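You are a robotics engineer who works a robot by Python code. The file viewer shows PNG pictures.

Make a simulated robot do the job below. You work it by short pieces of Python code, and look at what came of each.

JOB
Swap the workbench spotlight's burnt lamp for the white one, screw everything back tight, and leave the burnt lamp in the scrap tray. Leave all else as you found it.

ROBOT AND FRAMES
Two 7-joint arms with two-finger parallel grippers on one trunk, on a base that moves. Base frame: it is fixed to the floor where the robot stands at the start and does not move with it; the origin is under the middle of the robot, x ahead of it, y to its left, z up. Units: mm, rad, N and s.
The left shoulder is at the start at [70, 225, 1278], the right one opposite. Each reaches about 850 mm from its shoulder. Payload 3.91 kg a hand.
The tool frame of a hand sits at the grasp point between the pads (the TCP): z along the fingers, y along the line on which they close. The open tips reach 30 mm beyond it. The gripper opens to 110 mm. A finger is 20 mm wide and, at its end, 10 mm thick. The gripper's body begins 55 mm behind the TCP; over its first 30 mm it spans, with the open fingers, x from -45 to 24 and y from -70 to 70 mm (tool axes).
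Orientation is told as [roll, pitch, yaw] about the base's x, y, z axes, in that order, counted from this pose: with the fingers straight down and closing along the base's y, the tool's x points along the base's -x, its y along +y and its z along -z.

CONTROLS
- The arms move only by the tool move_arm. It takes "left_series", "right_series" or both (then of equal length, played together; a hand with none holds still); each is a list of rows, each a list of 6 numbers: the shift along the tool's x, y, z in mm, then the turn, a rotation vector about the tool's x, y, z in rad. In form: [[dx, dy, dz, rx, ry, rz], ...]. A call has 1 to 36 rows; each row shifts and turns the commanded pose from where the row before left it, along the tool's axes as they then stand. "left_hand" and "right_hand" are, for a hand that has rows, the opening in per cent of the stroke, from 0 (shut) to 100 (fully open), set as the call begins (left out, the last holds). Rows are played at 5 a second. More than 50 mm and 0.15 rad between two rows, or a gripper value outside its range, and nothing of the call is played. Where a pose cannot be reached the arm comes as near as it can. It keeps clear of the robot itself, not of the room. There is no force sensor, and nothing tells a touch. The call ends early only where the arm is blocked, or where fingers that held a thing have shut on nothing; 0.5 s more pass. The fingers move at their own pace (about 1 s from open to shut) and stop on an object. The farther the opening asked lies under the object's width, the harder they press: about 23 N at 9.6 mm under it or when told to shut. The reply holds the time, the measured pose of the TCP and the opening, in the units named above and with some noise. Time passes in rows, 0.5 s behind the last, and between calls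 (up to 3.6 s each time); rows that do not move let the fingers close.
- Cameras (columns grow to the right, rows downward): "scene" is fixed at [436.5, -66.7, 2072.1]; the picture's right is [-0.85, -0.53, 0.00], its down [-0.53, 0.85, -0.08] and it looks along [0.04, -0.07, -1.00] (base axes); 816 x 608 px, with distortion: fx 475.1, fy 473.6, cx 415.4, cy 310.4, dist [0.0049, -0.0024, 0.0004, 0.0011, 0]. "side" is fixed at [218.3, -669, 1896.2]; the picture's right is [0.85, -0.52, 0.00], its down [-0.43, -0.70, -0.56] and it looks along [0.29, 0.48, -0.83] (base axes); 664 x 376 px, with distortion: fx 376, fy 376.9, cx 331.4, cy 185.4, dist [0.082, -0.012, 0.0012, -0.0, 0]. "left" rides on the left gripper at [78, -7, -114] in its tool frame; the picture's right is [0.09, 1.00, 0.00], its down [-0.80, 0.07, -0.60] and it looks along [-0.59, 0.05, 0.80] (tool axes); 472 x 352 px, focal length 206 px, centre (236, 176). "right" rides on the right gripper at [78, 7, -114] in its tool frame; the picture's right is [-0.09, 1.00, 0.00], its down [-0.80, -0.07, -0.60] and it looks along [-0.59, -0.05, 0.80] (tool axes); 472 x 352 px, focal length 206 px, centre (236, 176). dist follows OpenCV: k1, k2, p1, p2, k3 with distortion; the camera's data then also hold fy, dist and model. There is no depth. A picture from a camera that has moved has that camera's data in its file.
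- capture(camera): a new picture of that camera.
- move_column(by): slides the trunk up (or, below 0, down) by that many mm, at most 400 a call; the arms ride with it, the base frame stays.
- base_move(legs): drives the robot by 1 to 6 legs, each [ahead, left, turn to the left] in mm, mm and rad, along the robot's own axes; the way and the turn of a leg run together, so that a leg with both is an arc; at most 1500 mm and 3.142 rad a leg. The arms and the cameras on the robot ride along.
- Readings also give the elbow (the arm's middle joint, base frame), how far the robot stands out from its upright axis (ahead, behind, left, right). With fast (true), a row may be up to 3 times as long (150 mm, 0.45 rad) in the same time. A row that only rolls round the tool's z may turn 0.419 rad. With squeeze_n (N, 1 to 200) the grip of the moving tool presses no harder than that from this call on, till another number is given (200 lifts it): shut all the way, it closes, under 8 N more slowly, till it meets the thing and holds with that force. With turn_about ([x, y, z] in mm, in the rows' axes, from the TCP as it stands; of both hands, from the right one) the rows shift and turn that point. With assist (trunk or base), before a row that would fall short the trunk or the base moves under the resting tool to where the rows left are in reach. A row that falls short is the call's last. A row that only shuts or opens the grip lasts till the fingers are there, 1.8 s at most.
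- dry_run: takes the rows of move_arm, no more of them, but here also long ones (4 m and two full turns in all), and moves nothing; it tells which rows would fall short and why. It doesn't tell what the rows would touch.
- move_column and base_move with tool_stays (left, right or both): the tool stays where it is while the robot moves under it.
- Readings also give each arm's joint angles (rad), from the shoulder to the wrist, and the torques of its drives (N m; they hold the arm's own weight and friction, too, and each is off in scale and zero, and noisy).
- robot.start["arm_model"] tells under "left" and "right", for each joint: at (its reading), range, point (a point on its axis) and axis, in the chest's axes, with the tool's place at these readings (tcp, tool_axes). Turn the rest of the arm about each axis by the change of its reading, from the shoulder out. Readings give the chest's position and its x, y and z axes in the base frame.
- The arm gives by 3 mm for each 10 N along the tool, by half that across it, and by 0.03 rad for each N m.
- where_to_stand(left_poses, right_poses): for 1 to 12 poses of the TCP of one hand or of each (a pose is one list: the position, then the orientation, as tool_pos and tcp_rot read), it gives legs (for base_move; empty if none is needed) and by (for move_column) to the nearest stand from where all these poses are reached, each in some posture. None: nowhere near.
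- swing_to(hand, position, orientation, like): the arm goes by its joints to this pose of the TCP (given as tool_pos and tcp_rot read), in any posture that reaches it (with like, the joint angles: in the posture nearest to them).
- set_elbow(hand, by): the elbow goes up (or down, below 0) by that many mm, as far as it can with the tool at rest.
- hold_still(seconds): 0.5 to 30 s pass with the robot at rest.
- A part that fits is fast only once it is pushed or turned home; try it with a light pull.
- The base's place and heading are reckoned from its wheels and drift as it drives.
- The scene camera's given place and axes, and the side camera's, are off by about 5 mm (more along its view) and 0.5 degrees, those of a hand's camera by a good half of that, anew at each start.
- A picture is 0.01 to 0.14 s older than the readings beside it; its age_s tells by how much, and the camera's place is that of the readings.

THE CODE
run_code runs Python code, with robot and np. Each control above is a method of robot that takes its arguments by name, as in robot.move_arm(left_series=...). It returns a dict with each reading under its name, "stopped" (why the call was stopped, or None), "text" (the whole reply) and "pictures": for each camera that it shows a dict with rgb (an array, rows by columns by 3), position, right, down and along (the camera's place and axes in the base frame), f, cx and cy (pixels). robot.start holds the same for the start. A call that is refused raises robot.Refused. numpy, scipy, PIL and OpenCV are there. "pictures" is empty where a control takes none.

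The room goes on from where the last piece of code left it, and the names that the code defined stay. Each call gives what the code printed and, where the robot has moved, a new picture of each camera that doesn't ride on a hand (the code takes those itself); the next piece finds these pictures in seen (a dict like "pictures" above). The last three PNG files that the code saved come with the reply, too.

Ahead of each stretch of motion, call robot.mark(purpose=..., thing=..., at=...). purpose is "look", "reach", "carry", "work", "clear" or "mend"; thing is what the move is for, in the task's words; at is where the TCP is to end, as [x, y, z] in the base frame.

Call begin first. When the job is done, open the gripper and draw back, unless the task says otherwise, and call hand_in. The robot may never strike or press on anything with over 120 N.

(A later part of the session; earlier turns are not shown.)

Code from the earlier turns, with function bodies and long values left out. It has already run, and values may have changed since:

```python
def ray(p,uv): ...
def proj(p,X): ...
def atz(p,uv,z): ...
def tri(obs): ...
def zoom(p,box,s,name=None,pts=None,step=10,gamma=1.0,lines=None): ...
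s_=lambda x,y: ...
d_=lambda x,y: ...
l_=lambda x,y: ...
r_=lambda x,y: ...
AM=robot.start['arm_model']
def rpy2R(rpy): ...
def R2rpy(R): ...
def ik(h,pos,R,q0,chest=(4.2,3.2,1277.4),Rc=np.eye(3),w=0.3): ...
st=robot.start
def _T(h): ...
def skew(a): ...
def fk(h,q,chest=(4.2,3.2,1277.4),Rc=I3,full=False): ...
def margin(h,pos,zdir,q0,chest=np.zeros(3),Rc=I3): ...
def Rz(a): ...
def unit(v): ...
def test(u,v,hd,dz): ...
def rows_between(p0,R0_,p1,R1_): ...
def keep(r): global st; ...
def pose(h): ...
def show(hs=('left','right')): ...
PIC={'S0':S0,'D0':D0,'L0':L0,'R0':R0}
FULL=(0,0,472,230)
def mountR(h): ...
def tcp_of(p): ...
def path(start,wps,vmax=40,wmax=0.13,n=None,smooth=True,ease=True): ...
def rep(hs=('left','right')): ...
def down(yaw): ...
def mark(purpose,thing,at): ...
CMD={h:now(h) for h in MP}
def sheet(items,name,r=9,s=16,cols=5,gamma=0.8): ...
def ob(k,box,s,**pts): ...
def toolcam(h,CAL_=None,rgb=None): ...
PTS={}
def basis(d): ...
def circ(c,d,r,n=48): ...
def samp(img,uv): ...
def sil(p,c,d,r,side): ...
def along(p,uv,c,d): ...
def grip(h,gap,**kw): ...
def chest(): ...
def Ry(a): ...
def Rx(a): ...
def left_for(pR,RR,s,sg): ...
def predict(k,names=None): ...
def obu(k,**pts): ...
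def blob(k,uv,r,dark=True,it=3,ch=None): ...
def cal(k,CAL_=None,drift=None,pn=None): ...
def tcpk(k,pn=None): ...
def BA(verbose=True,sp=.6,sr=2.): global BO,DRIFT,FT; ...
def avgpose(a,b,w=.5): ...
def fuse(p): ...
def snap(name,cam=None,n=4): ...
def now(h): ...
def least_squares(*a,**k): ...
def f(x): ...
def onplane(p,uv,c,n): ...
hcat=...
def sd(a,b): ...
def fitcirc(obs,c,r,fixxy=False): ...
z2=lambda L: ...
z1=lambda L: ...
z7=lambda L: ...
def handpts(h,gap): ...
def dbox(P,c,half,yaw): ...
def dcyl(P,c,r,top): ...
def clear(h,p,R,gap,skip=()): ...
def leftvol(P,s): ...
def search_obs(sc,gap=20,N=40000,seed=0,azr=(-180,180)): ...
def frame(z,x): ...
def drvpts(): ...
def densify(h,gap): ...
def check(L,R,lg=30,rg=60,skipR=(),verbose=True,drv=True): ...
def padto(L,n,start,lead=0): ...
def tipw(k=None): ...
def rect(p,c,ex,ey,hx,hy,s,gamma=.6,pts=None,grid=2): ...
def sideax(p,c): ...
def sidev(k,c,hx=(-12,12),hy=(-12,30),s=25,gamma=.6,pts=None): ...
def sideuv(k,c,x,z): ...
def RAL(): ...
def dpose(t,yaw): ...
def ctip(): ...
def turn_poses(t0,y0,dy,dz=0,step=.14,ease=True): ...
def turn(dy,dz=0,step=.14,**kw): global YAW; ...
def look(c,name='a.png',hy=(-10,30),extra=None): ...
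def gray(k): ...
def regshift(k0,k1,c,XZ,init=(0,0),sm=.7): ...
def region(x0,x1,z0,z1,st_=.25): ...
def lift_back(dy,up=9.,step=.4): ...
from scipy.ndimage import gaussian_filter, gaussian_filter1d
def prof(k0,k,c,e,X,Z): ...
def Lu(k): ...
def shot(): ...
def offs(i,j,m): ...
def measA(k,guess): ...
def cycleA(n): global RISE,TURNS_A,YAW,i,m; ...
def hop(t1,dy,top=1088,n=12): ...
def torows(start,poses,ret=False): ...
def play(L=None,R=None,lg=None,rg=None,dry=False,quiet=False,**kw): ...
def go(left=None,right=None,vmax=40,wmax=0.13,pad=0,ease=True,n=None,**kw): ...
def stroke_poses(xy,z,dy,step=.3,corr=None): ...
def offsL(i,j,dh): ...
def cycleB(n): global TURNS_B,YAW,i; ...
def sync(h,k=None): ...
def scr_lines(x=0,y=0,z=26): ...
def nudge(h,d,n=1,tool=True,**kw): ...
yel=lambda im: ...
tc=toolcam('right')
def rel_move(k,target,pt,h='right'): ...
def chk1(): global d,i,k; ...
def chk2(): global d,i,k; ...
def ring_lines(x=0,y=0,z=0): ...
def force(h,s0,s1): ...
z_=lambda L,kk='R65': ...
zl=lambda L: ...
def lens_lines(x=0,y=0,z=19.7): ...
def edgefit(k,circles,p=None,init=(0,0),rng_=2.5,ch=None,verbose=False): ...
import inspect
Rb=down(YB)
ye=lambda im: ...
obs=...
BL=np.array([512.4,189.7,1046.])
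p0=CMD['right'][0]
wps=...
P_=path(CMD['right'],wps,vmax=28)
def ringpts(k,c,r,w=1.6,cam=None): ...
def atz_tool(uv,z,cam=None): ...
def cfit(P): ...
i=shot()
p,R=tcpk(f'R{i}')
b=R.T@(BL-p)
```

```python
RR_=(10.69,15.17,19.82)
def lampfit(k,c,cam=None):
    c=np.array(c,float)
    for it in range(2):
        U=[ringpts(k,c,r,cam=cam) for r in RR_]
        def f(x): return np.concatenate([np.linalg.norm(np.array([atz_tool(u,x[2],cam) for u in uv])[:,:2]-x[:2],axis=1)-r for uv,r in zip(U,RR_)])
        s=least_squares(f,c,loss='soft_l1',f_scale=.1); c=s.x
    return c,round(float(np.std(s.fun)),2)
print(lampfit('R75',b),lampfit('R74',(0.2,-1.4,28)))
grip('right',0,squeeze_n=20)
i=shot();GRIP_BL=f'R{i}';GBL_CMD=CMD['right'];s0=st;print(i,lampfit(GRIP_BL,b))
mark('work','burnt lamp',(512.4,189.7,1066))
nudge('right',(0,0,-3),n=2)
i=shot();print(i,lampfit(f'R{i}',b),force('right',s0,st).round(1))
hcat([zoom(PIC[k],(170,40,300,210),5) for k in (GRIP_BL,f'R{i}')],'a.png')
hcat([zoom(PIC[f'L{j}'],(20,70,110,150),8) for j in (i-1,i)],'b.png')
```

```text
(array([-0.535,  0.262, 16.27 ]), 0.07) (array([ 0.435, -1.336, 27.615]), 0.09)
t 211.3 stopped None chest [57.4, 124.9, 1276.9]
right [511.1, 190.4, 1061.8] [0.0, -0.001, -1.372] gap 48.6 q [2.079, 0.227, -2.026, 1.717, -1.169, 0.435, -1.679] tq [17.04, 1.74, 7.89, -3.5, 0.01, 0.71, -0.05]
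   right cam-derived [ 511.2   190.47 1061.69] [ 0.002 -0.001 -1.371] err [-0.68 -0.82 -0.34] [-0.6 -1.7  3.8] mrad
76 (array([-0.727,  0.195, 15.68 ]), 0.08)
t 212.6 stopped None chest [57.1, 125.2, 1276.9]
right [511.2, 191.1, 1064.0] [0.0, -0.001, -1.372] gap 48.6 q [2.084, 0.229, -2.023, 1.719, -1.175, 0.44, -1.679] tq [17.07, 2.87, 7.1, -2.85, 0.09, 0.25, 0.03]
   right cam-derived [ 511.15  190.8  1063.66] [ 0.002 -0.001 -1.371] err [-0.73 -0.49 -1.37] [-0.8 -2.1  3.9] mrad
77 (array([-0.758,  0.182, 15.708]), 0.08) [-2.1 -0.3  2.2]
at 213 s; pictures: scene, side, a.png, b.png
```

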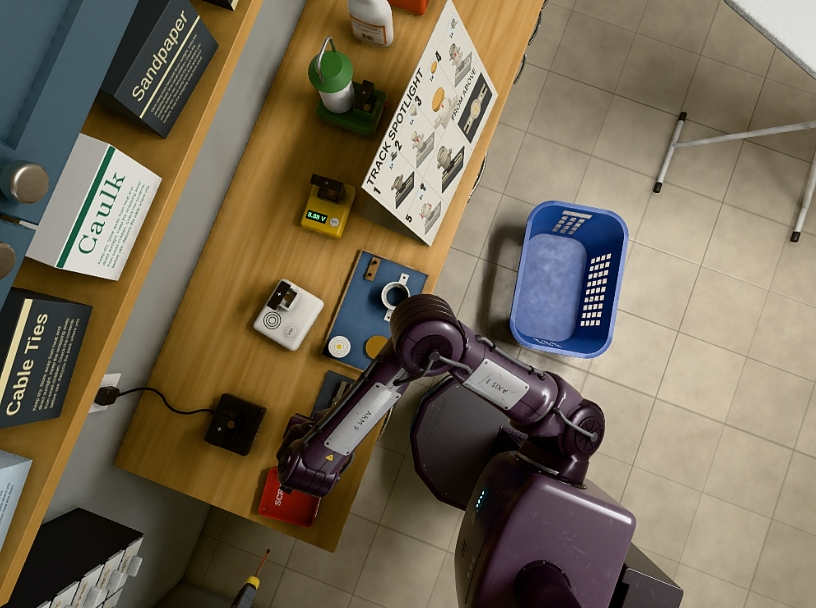

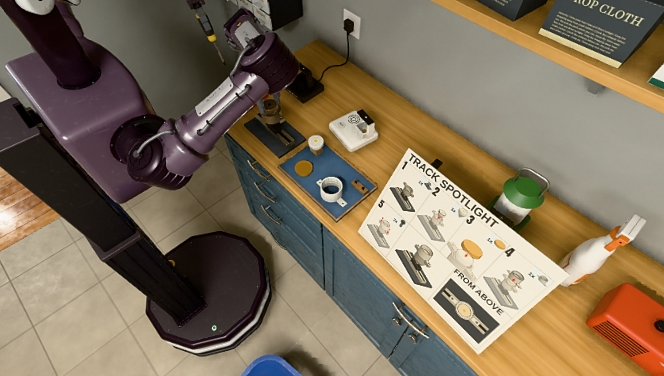

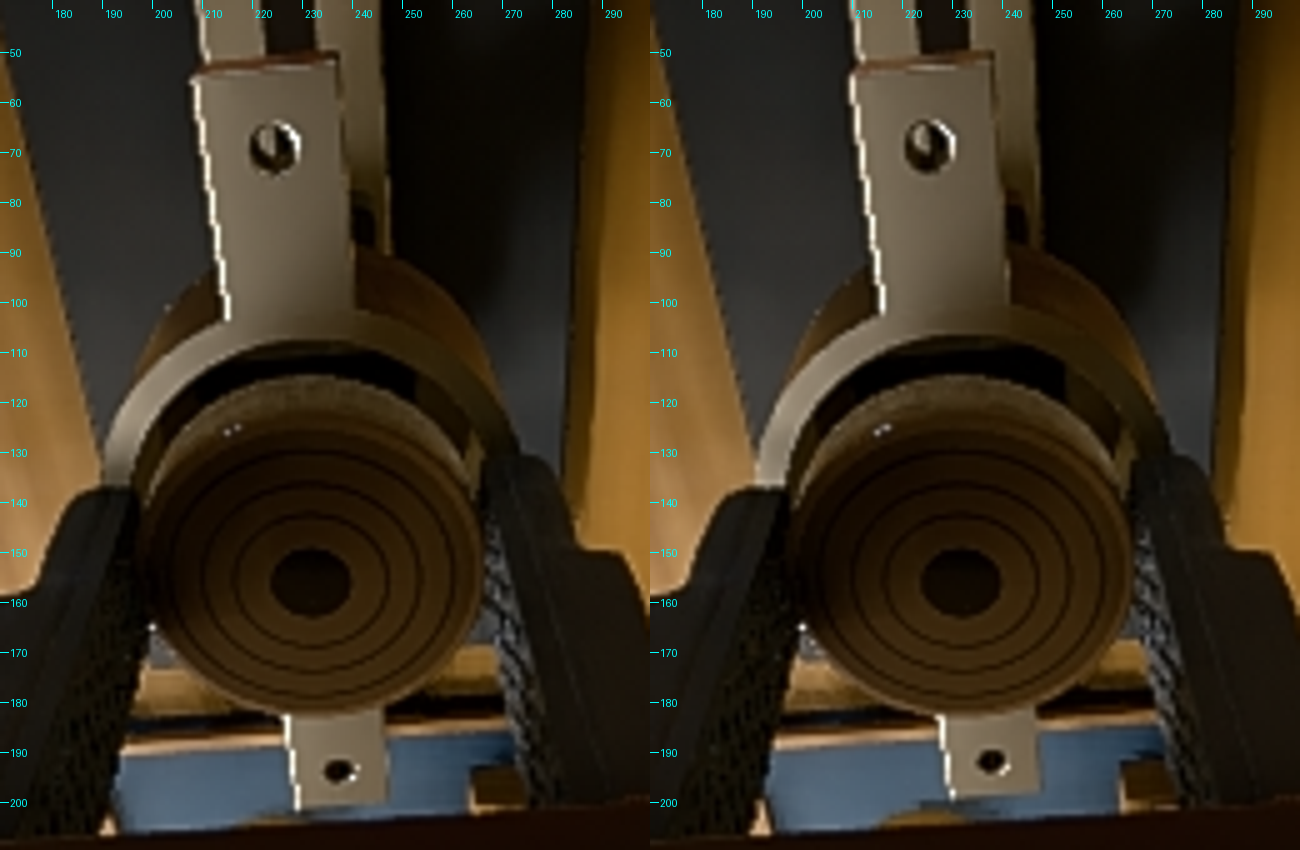

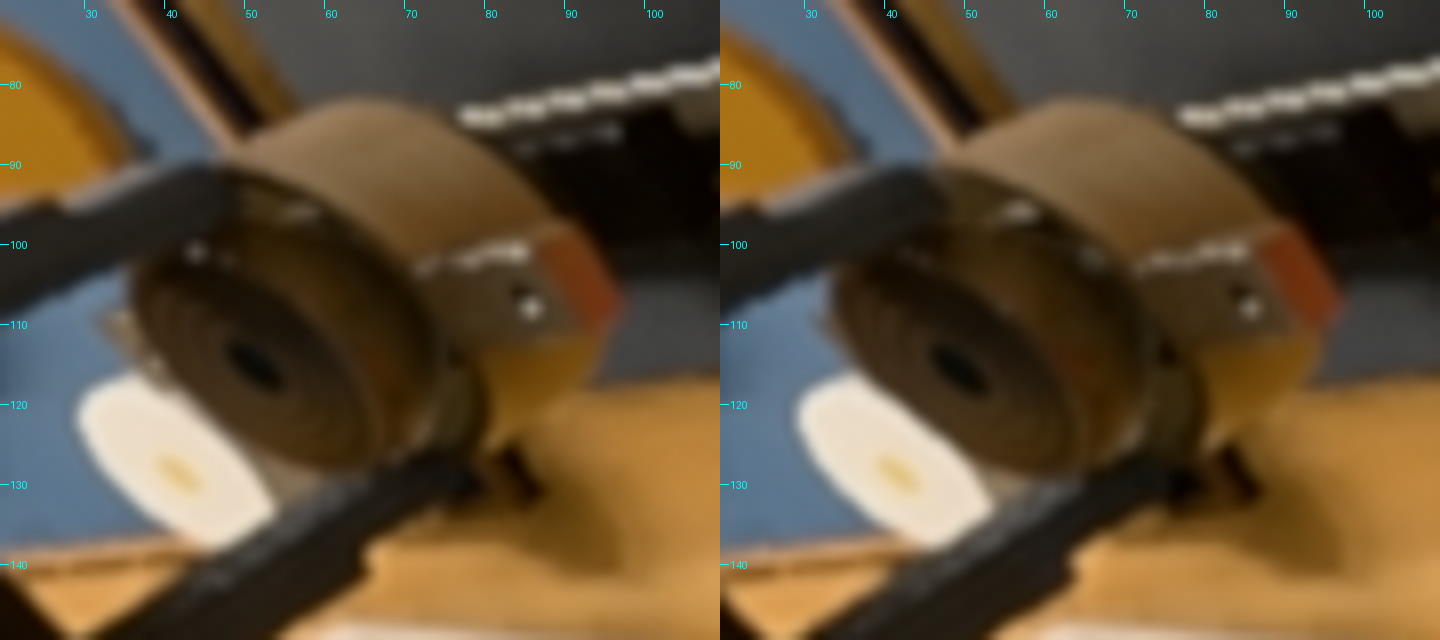

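```python
mark('carry','burnt lamp',(490,372,990))
nudge('right',(0,0,-9),n=2)
i=shot();print(i,lampfit(f'R{i}',b),force('right',s0,st).round(1))
hA=np.array([522.2,139.3,1028.]); uvp=proj(cal(f'R{i}'),hA)[0]; uv=blob(f'R{i}',uvp,4); print(uvp,uv, proj(cal('R76'),hA)[0],blob('R76',(237,193),4))
e=(now('right')[0]-CMD['right'][0]); print(e)
if np.linalg.norm(uv-uvp)<2.5 and e[2]>-2.2:
    p,R=CMD['right']; play(R=[(p+[0,0,z],R) for z in (6,16,28,40,47)])
    i=shot();snap(f'D{i}');print(i,lampfit(f'R{i}',b),force('right',s0,st).round(1))
    zoom(PIC[f'D{i}'],(235,65,315,145),11,'c.png',gamma=.7)
hcat([zoom(PIC[f'R{j}'],(170,30,300,200),5,gamma=.7) for j in (i-1,i)],'a.png')
hcat([zoom(PIC[f'L{j}'],(0,70,100,160),8,gamma=.7) for j in (i-1,i)],'b.png')
```

```text
t 213.5 stopped None chest [56.7, 125.1, 1276.9]
right [510.6, 190.5, 1073.7] [0.0, -0.001, -1.372] gap 48.6 q [2.1, 0.23, -2.014, 1.717, -1.187, 0.457, -1.684] tq [17.33, 2.12, 6.63, -3.76, 0.11, 0.25, -0.03]
   right cam-derived [ 510.44  190.62 1073.74] [ 0.    -0.    -1.371] err [-1.43 -0.67 -0.29] [-0.1 -0.1  4.2] mrad
78 (array([-0.74 ,  0.18 , 15.676]), 0.08) [-2.5 -0.4  2.2]
[238.345 185.77 ] [238.549 185.104] [237.665 193.896] [237.078 193.665]
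[-1.434 -0.675 -0.289]
t 214.9 stopped None chest [56.7, 125.2, 1276.9]
right [510.1, 191.0, 1121.2] [0.0, -0.001, -1.372] gap 48.6 q [2.182, 0.237, -1.97, 1.696, -1.255, 0.553, -1.716] tq [17.12, 2.88, 6.86, -3.74, -0.03, 0.18, -0.04]
   right cam-derived [ 510.59  191.43 1120.64] [ 0.001 -0.002 -1.372] err [-1.29  0.13 -0.39] [-1.3 -1.3  3. ] mrad
79 (array([-0.757,  0.181, 15.701]), 0.08) [-2.8  0.2  1.5]
at 215 s; pictures: scene, side, c.png, a.png, b.png
```

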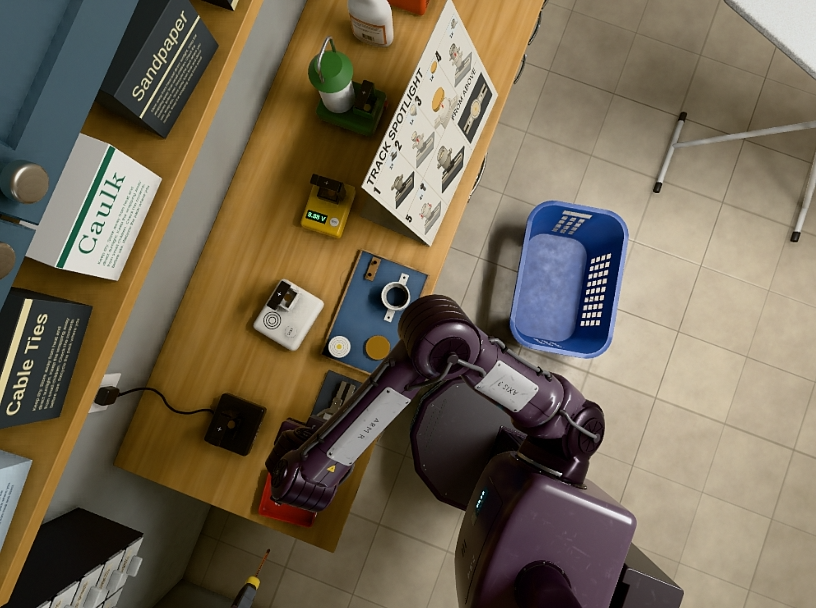

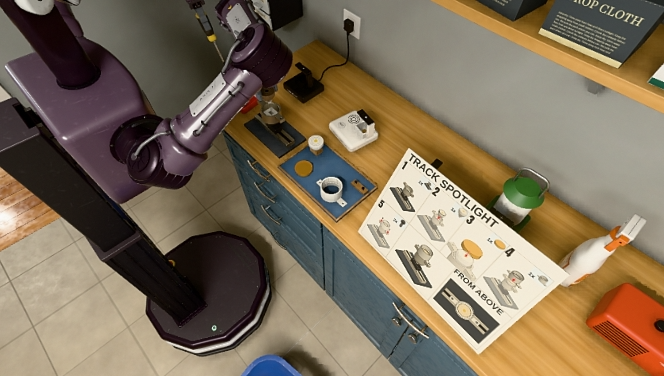

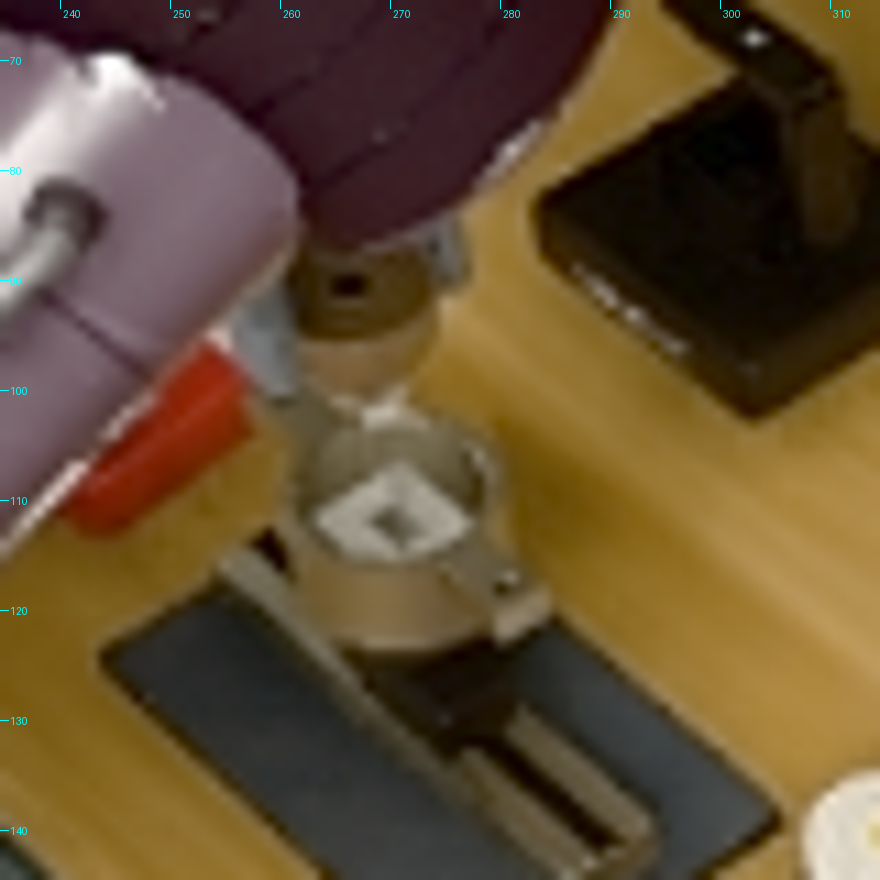

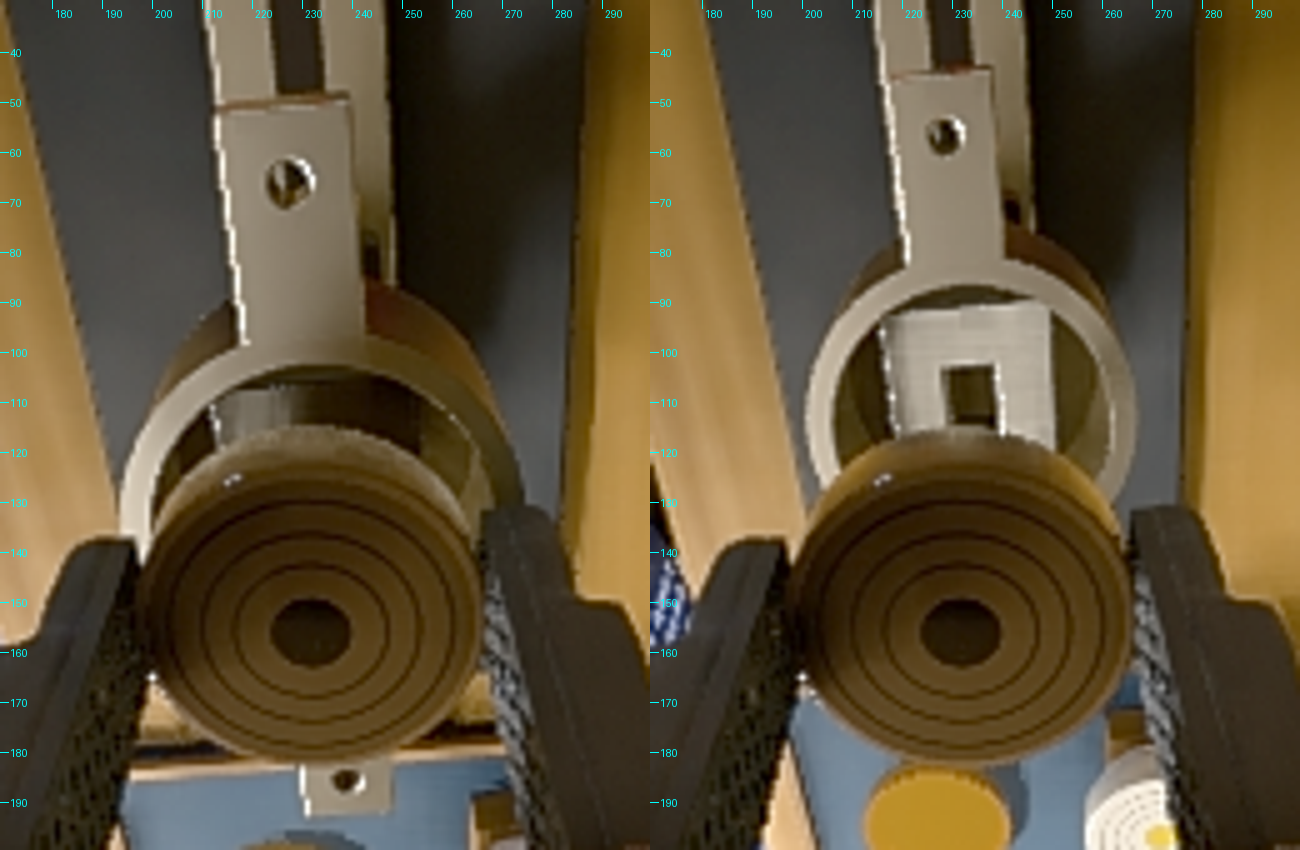

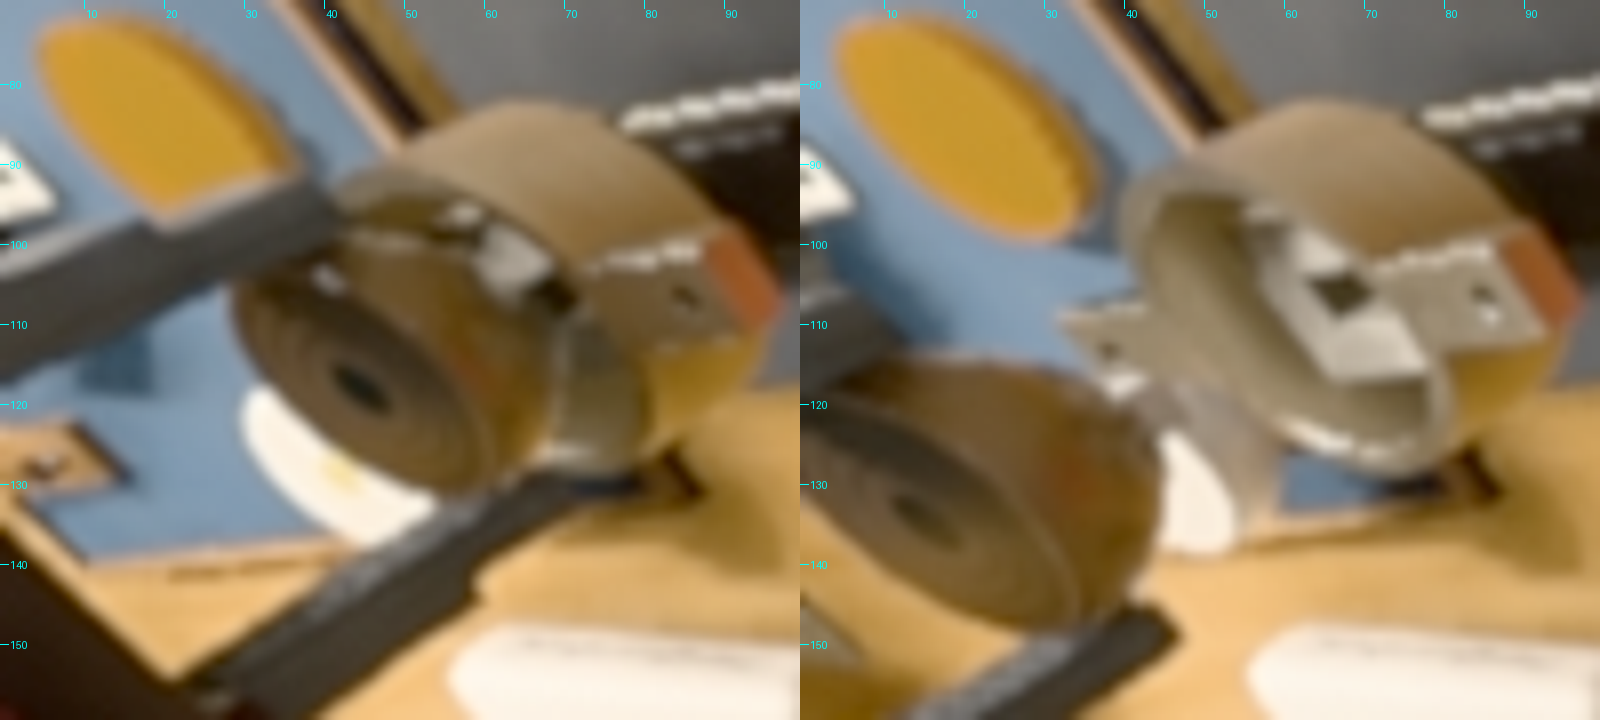

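```python
p,R=tcpk('R79')
L=cal('L79');D_=cal('D79');Rr=cal('R79')
for z in (15.7,30,35,40,50,55,60,65,70): 
    X=p+R@[-.75,.18,z]; print(z,X.round(1),proj(L,X)[0].round(1),proj(D_,X)[0].round(1))
print(tri([(Rr,np.array((249.5,89.2))),(L,np.array((77.5,116.5))),(D_,np.array((271,106.3)))]))
for z in (1016,1018,1020):
    print(z,[atz(Rr,np.array(u),z).round(1) for u in [(216,91.7),(249.5,89.2),(227.7,103),(239,102.2)]])
hcat([zoom(PIC['L79'],(20,90,90,150),14,gamma=.8)],'a.png')
hcat([zoom(PIC['D79'],(250,82,290,122),22,gamma=.8)],'b.png')
hcat([zoom(PIC['R79'],(205,80,265,130),16,gamma=.8)],'c.png')
```

```text
15.7 [ 510.9  190.7 1104.9] [ 15.1 134.9] [265.8  90.5]
30 [ 511.   190.7 1090.6] [ 24.8 129.6] [266.5  94.1]
35 [ 511.   190.7 1085.6] [ 28.  127.8] [266.8  95.3]
40 [ 511.   190.7 1080.6] [ 31.2 126. ] [267.   96.6]
50 [ 511.   190.7 1070.6] [ 37.3 122.7] [267.5  99. ]
55 [ 511.   190.6 1065.6] [ 40.2 121. ] [267.7 100.2]
60 [ 511.   190.6 1060.6] [ 43.1 119.5] [268.  101.4]
65 [ 511.   190.6 1055.6] [ 45.9 117.9] [268.2 102.6]
70 [ 511.   190.6 1050.6] [ 48.6 116.4] [268.4 103.8]
(array([ 524.412,  211.372, 1018.911]), [array([-0.6,  4.4]), array([ 2.3, -0.4]), array([-0.3, -0.6])])
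1016 [array([ 492.2,  208.6, 1016. ]), array([ 524.7,  214.7, 1016. ]), array([ 504.7,  198.9, 1016. ]), array([ 516. ,  201.1, 1016. ])]
1018 [array([ 492.3,  209.1, 1018. ]), array([ 524.5,  215.2, 1018. ]), array([ 504.7,  199.6, 1018. ]), array([ 515.9,  201.7, 1018. ])]
1020 [array([ 492.4,  209.7, 1020. ]), array([ 524.3,  215.7, 1020. ]), array([ 504.7,  200.2, 1020. ]), array([ 515.8,  202.3, 1020. ])]
at 215 s; pictures: a.png, b.png, c.png
```

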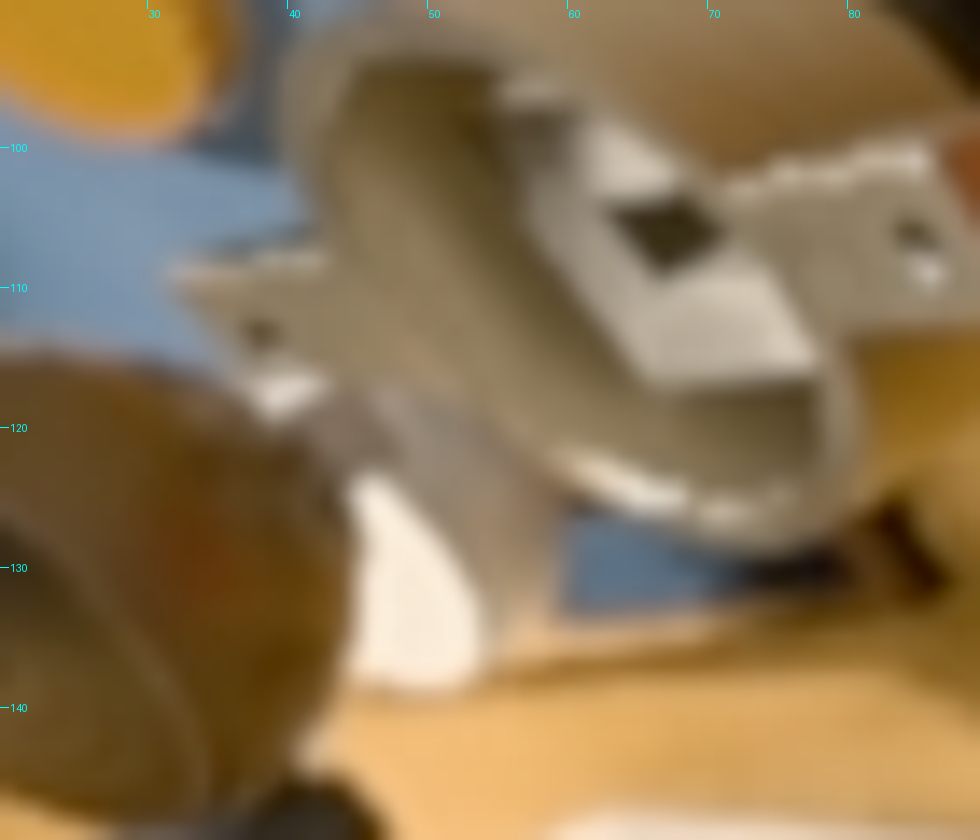

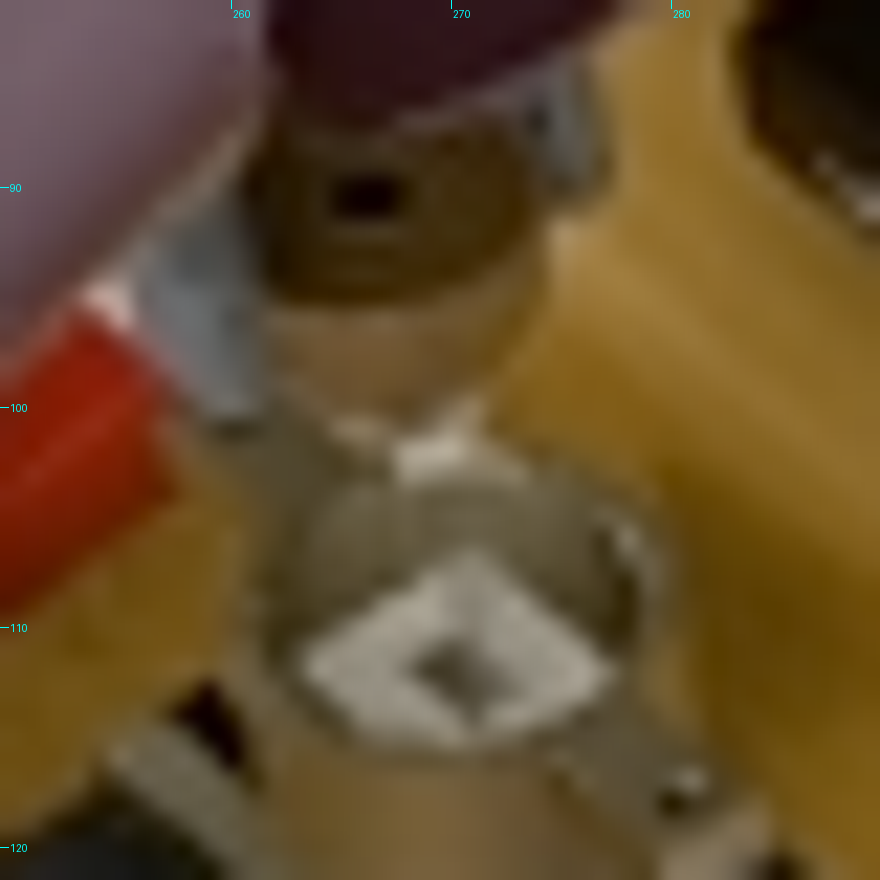

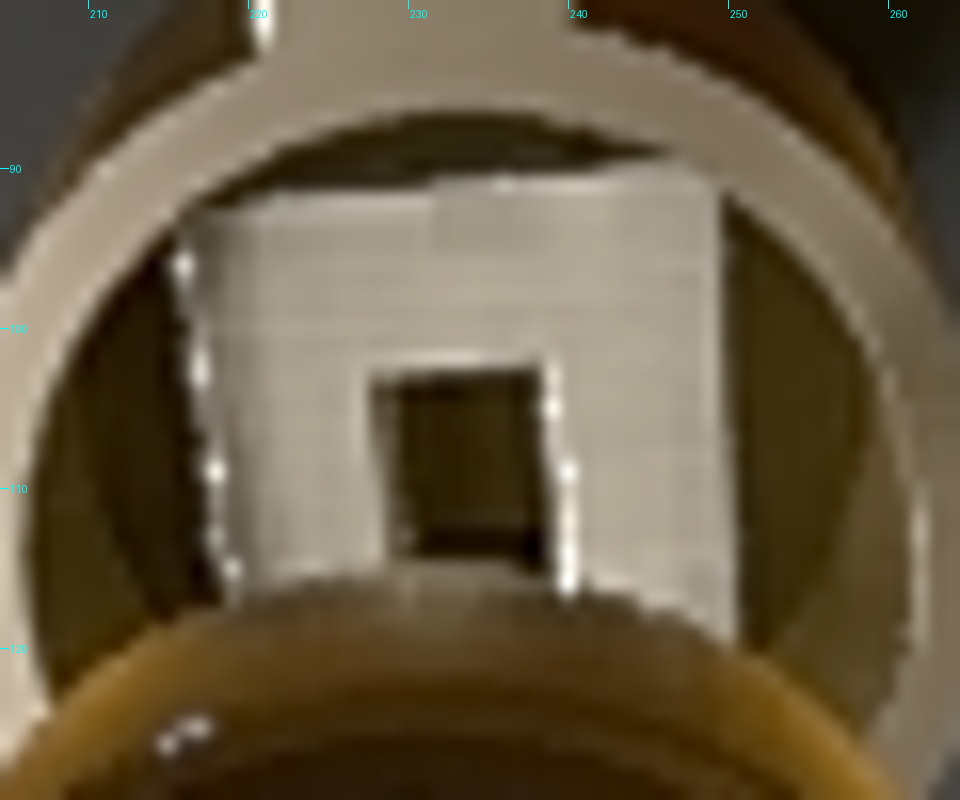

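```python
def textc(k,box):
    im=PIC[k]['rgb'].astype(float)[box[1]:box[3],box[0]:box[2]]; w=np.clip(im[...,2]-50,0,None); V,U=np.mgrid[box[1]:box[3],box[0]:box[2]]
    return np.array([(U*w).sum(),(V*w).sum()])/w.sum()
o=[(cal('S71'),textc('S71',(272,474,290,508))),(cal('L71'),textc('L71',(190,92,227,111))),(cal('D71'),textc('D71',(243,86,262,99)))]
print(tri(o))
for z in (945,950):
    print([atz(cal('S71'),np.array(u),z).round(0) for u in [(270,467.5),(323,480.5),(311.5,528),(257.5,514.5)]])
    print([atz(cal('L71'),np.array(u),z).round(0) for u in [(188.5,128),(153,62),(208.5,39.5)]])
def tilted(az,th):
    d=np.array([np.cos(az),np.sin(az),0]); z=d*np.sin(th)+np.array([0,0,-np.cos(th)]); x=d*np.cos(th)+np.array([0,0,np.sin(th)]); return np.c_[x,np.cross(z,x),z]
RT=tilted(np.radians(25),np.radians(55)); print(R2rpy(RT))
pT=np.array([502,392,0.])-RT@[0,0,35]; pT[2]=985; print(pT)
p0=CMD['right'][0]
wps=[(np.array([484,345,1112.]),tilted(np.radians(45),np.radians(38))),(pT+[0,0,50],RT),(pT,RT)]
P_=path(CMD['right'],wps,vmax=30,wmax=.12)
o=check([CMD['left']]*len(P_),P_,rg=49,skipR=('tray',))
play(R=P_,dry=True)
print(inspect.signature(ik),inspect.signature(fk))
```

```text
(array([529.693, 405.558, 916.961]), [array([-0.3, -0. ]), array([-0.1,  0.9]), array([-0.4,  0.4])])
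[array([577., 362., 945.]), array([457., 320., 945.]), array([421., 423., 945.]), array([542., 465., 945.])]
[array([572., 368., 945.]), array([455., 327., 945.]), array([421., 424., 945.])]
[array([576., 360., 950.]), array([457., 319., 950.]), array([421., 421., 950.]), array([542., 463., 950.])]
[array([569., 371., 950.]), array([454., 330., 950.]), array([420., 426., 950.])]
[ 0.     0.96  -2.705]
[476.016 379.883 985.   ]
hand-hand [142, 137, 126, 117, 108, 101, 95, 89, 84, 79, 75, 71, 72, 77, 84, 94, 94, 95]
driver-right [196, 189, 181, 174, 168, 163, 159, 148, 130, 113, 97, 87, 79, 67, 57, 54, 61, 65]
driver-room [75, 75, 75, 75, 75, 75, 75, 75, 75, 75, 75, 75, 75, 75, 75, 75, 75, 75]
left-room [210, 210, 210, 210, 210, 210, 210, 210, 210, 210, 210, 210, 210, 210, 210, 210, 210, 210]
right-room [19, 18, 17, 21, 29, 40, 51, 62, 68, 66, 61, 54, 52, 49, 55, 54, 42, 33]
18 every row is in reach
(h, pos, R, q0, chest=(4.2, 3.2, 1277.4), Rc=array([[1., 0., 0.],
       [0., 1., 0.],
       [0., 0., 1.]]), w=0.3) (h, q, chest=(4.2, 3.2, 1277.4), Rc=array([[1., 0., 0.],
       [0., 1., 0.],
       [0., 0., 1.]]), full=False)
at 215 s; pictures: scene, side
```

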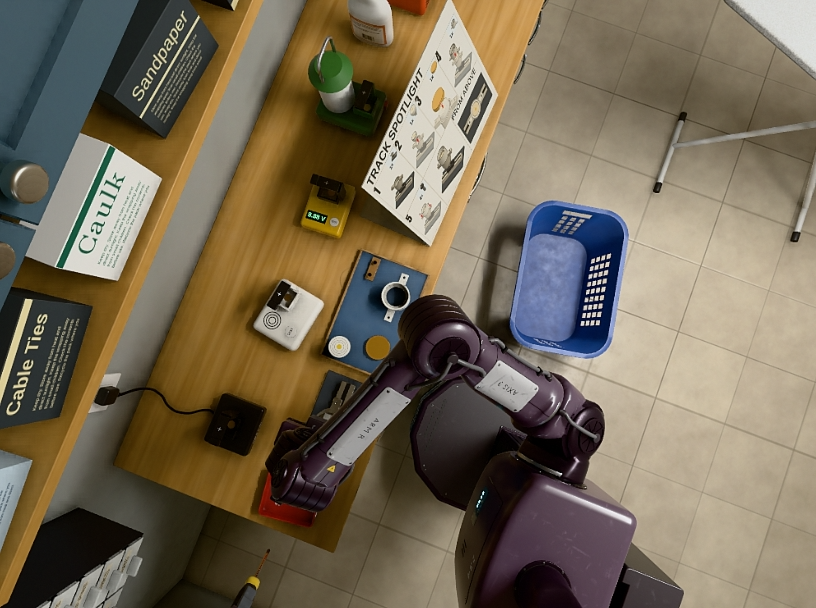

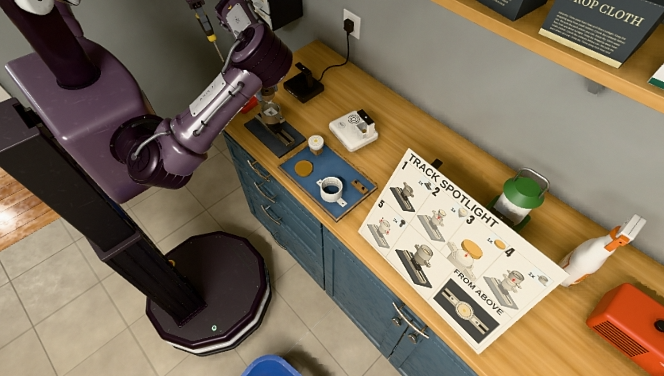

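```python
C,RC=chest(); q=np.array(st['right_joint angles'])
RT=tilted(np.radians(22),np.radians(52))
pT=np.array([500,389,0.])-RT@[0,0,35]; pT[2]=990; print(pT)
wps=[(np.array([484,340,1112.]),tilted(np.radians(42),np.radians(38))),(pT+[0,0,50],RT),(pT,RT)]
P_=path(CMD['right'],wps,vmax=30,wmax=.12)
for p,R in P_+[(pT-[0,0,25],RT)]:
    r=ik('right',p,R,q,C,RC); q=r[0] if isinstance(r,tuple) else r
    pp,RR2,P,A=fk('right',q,C,RC,True); print(p.round(0),q.round(2),'elbow',P[3].round(0),'wrist',P[5].round(0))
print([j['range'] for j in robot.start['arm_model']['right']['joints']] if 'joints' in robot.start['arm_model']['right'] else robot.start['arm_model']['right'].keys())
```

```text
[474.428 378.668 990.   ]
[ 511.  196. 1121.] [ 2.17  0.23 -1.96  1.68 -1.24  0.54 -1.68] elbow [ 420.  -86. 1437.] wrist [ 509.  192. 1311.]
[ 509.  207. 1120.] [ 2.15  0.25 -1.93  1.7  -1.22  0.5  -1.58] elbow [ 423.  -90. 1432.] wrist [ 504.  194. 1310.]
[ 506.  221. 1119.] [ 2.12  0.27 -1.9   1.73 -1.19  0.43 -1.45] elbow [ 427.  -94. 1426.] wrist [ 496.  197. 1308.]
[ 504.  234. 1118.] [ 2.1   0.28 -1.87  1.75 -1.16  0.36 -1.32] elbow [ 430.  -96. 1420.] wrist [ 487.  201. 1305.]
[ 501.  248. 1118.] [ 2.08  0.28 -1.84  1.78 -1.13  0.28 -1.19] elbow [ 433.  -96. 1414.] wrist [ 477.  205. 1301.]
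[ 499.  262. 1117.] [ 2.06  0.27 -1.82  1.8  -1.1   0.2  -1.07] elbow [ 435.  -94. 1409.] wrist [ 466.  211. 1297.]
[ 496.  276. 1116.] [ 2.04  0.26 -1.8   1.82 -1.08  0.12 -0.94] elbow [ 438.  -90. 1405.] wrist [ 455.  217. 1292.]
[ 493.  290. 1115.] [ 2.02  0.24 -1.78  1.83 -1.07  0.03 -0.82] elbow [ 439.  -83. 1401.] wrist [ 443.  225. 1286.]
[ 491.  304. 1114.] [ 2.    0.21 -1.77  1.84 -1.06 -0.05 -0.69] elbow [ 441.  -73. 1398.] wrist [ 430.  233. 1280.]
[ 488.  318. 1113.] [ 1.99  0.17 -1.77  1.84 -1.07 -0.14 -0.56] elbow [ 441.  -61. 1395.] wrist [ 417.  243. 1273.]
[ 486.  332. 1112.] [ 1.98  0.12 -1.76  1.83 -1.08 -0.23 -0.43] elbow [ 441.  -46. 1392.] wrist [ 405.  255. 1266.]
[ 483.  344. 1103.] [ 1.96  0.05 -1.78  1.82 -1.1  -0.33 -0.3 ] elbow [ 439.  -25. 1387.] wrist [ 390.  267. 1250.]
[ 480.  355. 1085.] [ 1.93 -0.05 -1.82  1.78 -1.14 -0.45 -0.15] elbow [ 434.    4. 1378.] wrist [ 372.  282. 1223.]
[ 478.  365. 1066.] [ 1.9  -0.16 -1.86  1.72 -1.2  -0.55  0.01] elbow [ 426.   36. 1366.] wrist [ 356.  298. 1195.]
[ 475.  375. 1046.] [ 1.85 -0.28 -1.91  1.63 -1.27 -0.63  0.16] elbow [ 414.   69. 1349.] wrist [ 341.  316. 1166.]
[ 474.  379. 1021.] [ 1.8  -0.34 -1.96  1.58 -1.27 -0.68  0.21] elbow [ 408.   84. 1332.] wrist [ 336.  323. 1138.]
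[ 474.  379. 1000.] [ 1.76 -0.36 -2.01  1.55 -1.23 -0.71  0.21] elbow [ 407.   89. 1321.] wrist [ 336.  323. 1117.]
[474. 379. 990.] [ 1.74 -0.37 -2.03  1.54 -1.22 -0.72  0.2 ] elbow [ 407.   91. 1315.] wrist [ 336.  323. 1107.]
[474. 379. 965.] [ 1.7  -0.39 -2.09  1.5  -1.17 -0.74  0.2 ] elbow [ 405.   97. 1301.] wrist [ 336.  323. 1082.]
dict_keys(['at', 'range', 'point', 'axis', 'slides', 'tcp', 'tool_axes'])
at 215 s; pictures: none, as the robot has not moved
```

```python
print(AM['right']['range'])
ok=play(R=P_+[(pT-[0,0,27],RT)],dry=True)
if ok:
    mark('carry','burnt lamp',pT-[0,0,24])
    play(R=P_)
    i=shot();print(i,lampfit(f'R{i}',b))
    zoom(PIC[f'L{i}'],(130,15,260,140),8,'a.png',gamma=.7)
    zoom(PIC[f'R{i}'],FULL,3,'b.png',step=50,gamma=.8)
```

```text
[[-1.15192, 2.96706], [-0.40143, 2.56563], [-2.56563, 2.56563], [0.03491, 2.51327], [-1.46608, 1.46608], [-2.00713, 2.00713], [-3.00197, 3.00197]]
19 every row is in reach
t 219.5 stopped None chest [56.6, 126.9, 1276.4]
right [473.5, 377.5, 990.4] [-0.001, 0.91, -2.757] gap 48.6 q [1.714, -0.34, -1.998, 1.559, -1.251, -0.764, 0.197] tq [15.71, 1.56, 7.35, -1.57, -0.42, -0.56, 0.01]
   right cam-derived [474.13 377.78 990.13] [-0.001  0.911 -2.756] err [-0.28 -0.89  0.16] [ 2.2 -3.1  2.7] mrad
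80 (array([-0.777,  0.166, 15.65 ]), 0.13)
at 220 s; pictures: scene, side, a.png, b.png
```

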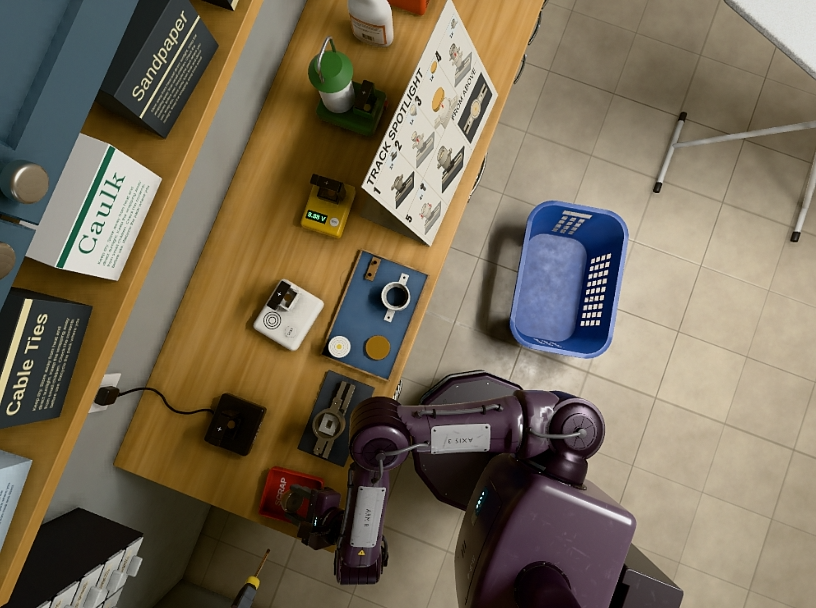

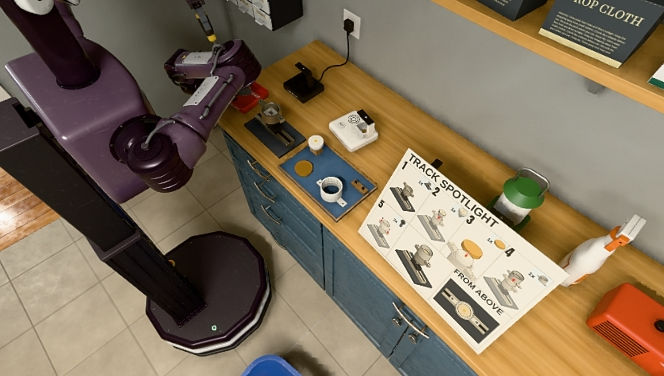

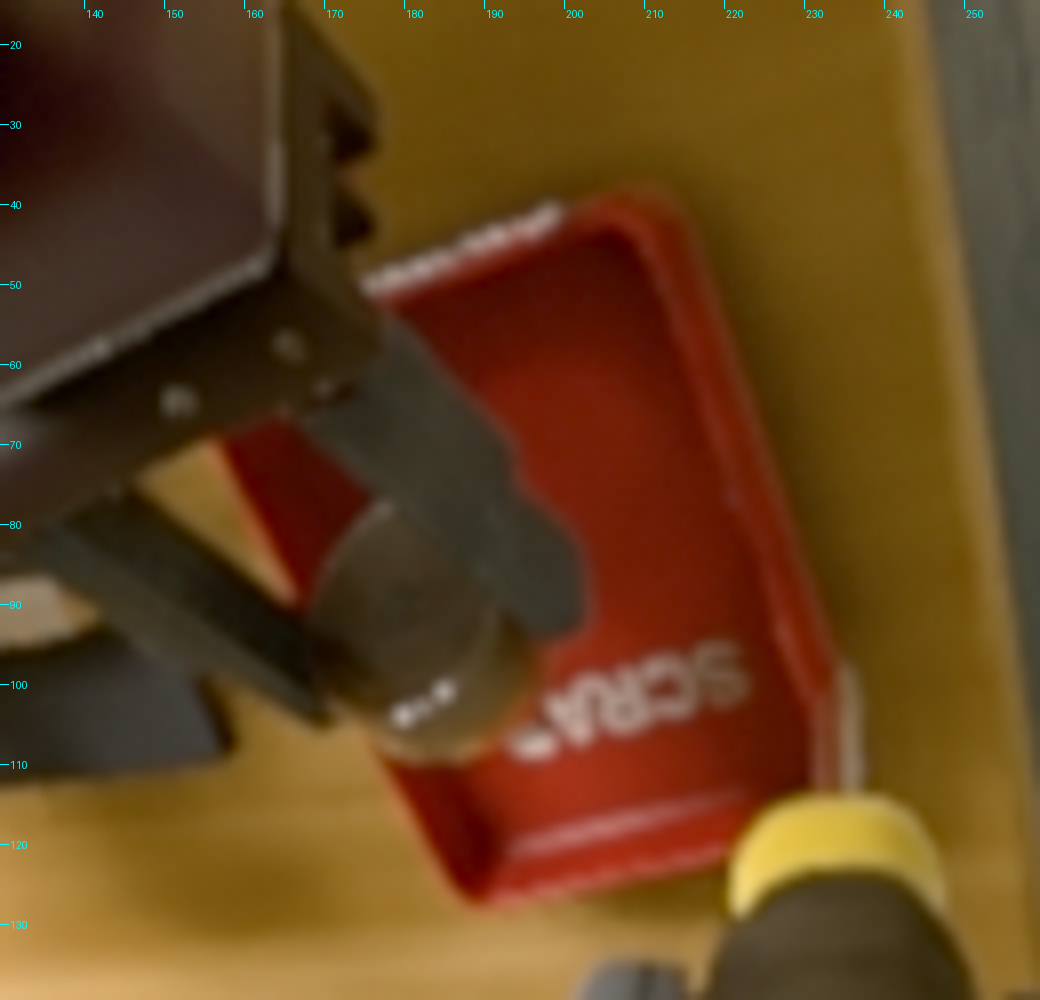

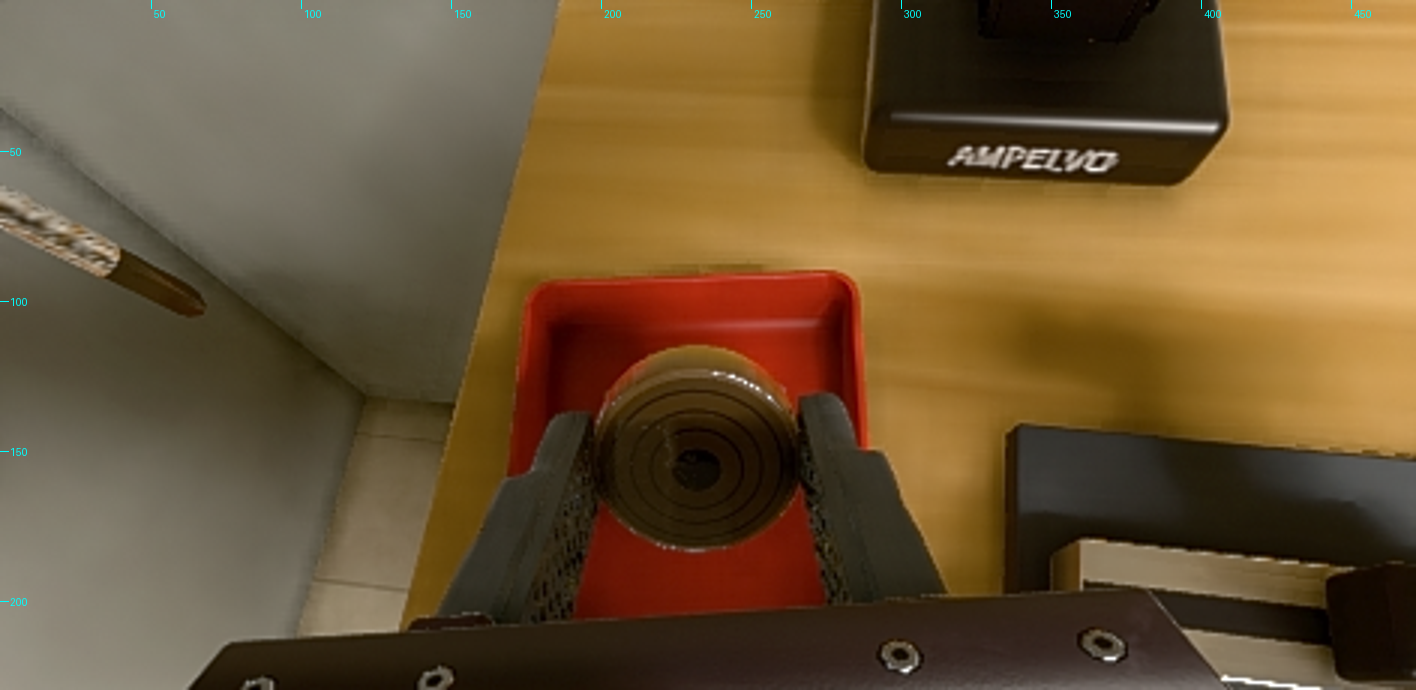

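```python
snap('S80',n=10);snap('D80',n=10); s0=st
p,R=CMD['right']
play(R=[(p+[0,1,-10],R),(p+[0,1.5,-18],R),(p+[0,1.5,-22.5],R)])
print(force('right',s0,st).round(1))
i=shot();print(i,lampfit(f'R{i}',b))
hcat([zoom(PIC['S80'],(305,400,350,450),16,gamma=.6),zoom(PIC['S80'],(265,470,315,520),16,gamma=.6)],'a.png')
hcat([zoom(PIC[f'L{i}'],(140,30,250,135),7,gamma=.7),zoom(PIC[f'R{i}'],(150,80,310,220),5,gamma=.7)],'b.png')
```

```text
t 220.5 stopped None chest [56.7, 126.8, 1276.7]
right [471.7, 379.6, 969.4] [-0.001, 0.91, -2.757] gap 48.6 q [1.595, -0.316, -1.983, 1.513, -1.241, -0.866, 0.113] tq [14.97, 1.2, 6.84, -0.29, -0.16, -0.79, -0.09]
   right cam-derived [472.76 379.02 968.65] [-0.001  0.91  -2.756] err [-1.64 -1.15  1.21] [ 2.1 -2.6  2.7] mrad
[ 0.9 -0.8 -0.4]
81 (array([-0.744,  0.163, 15.606]), 0.15)
at 221 s; pictures: scene, side, a.png, b.png
```

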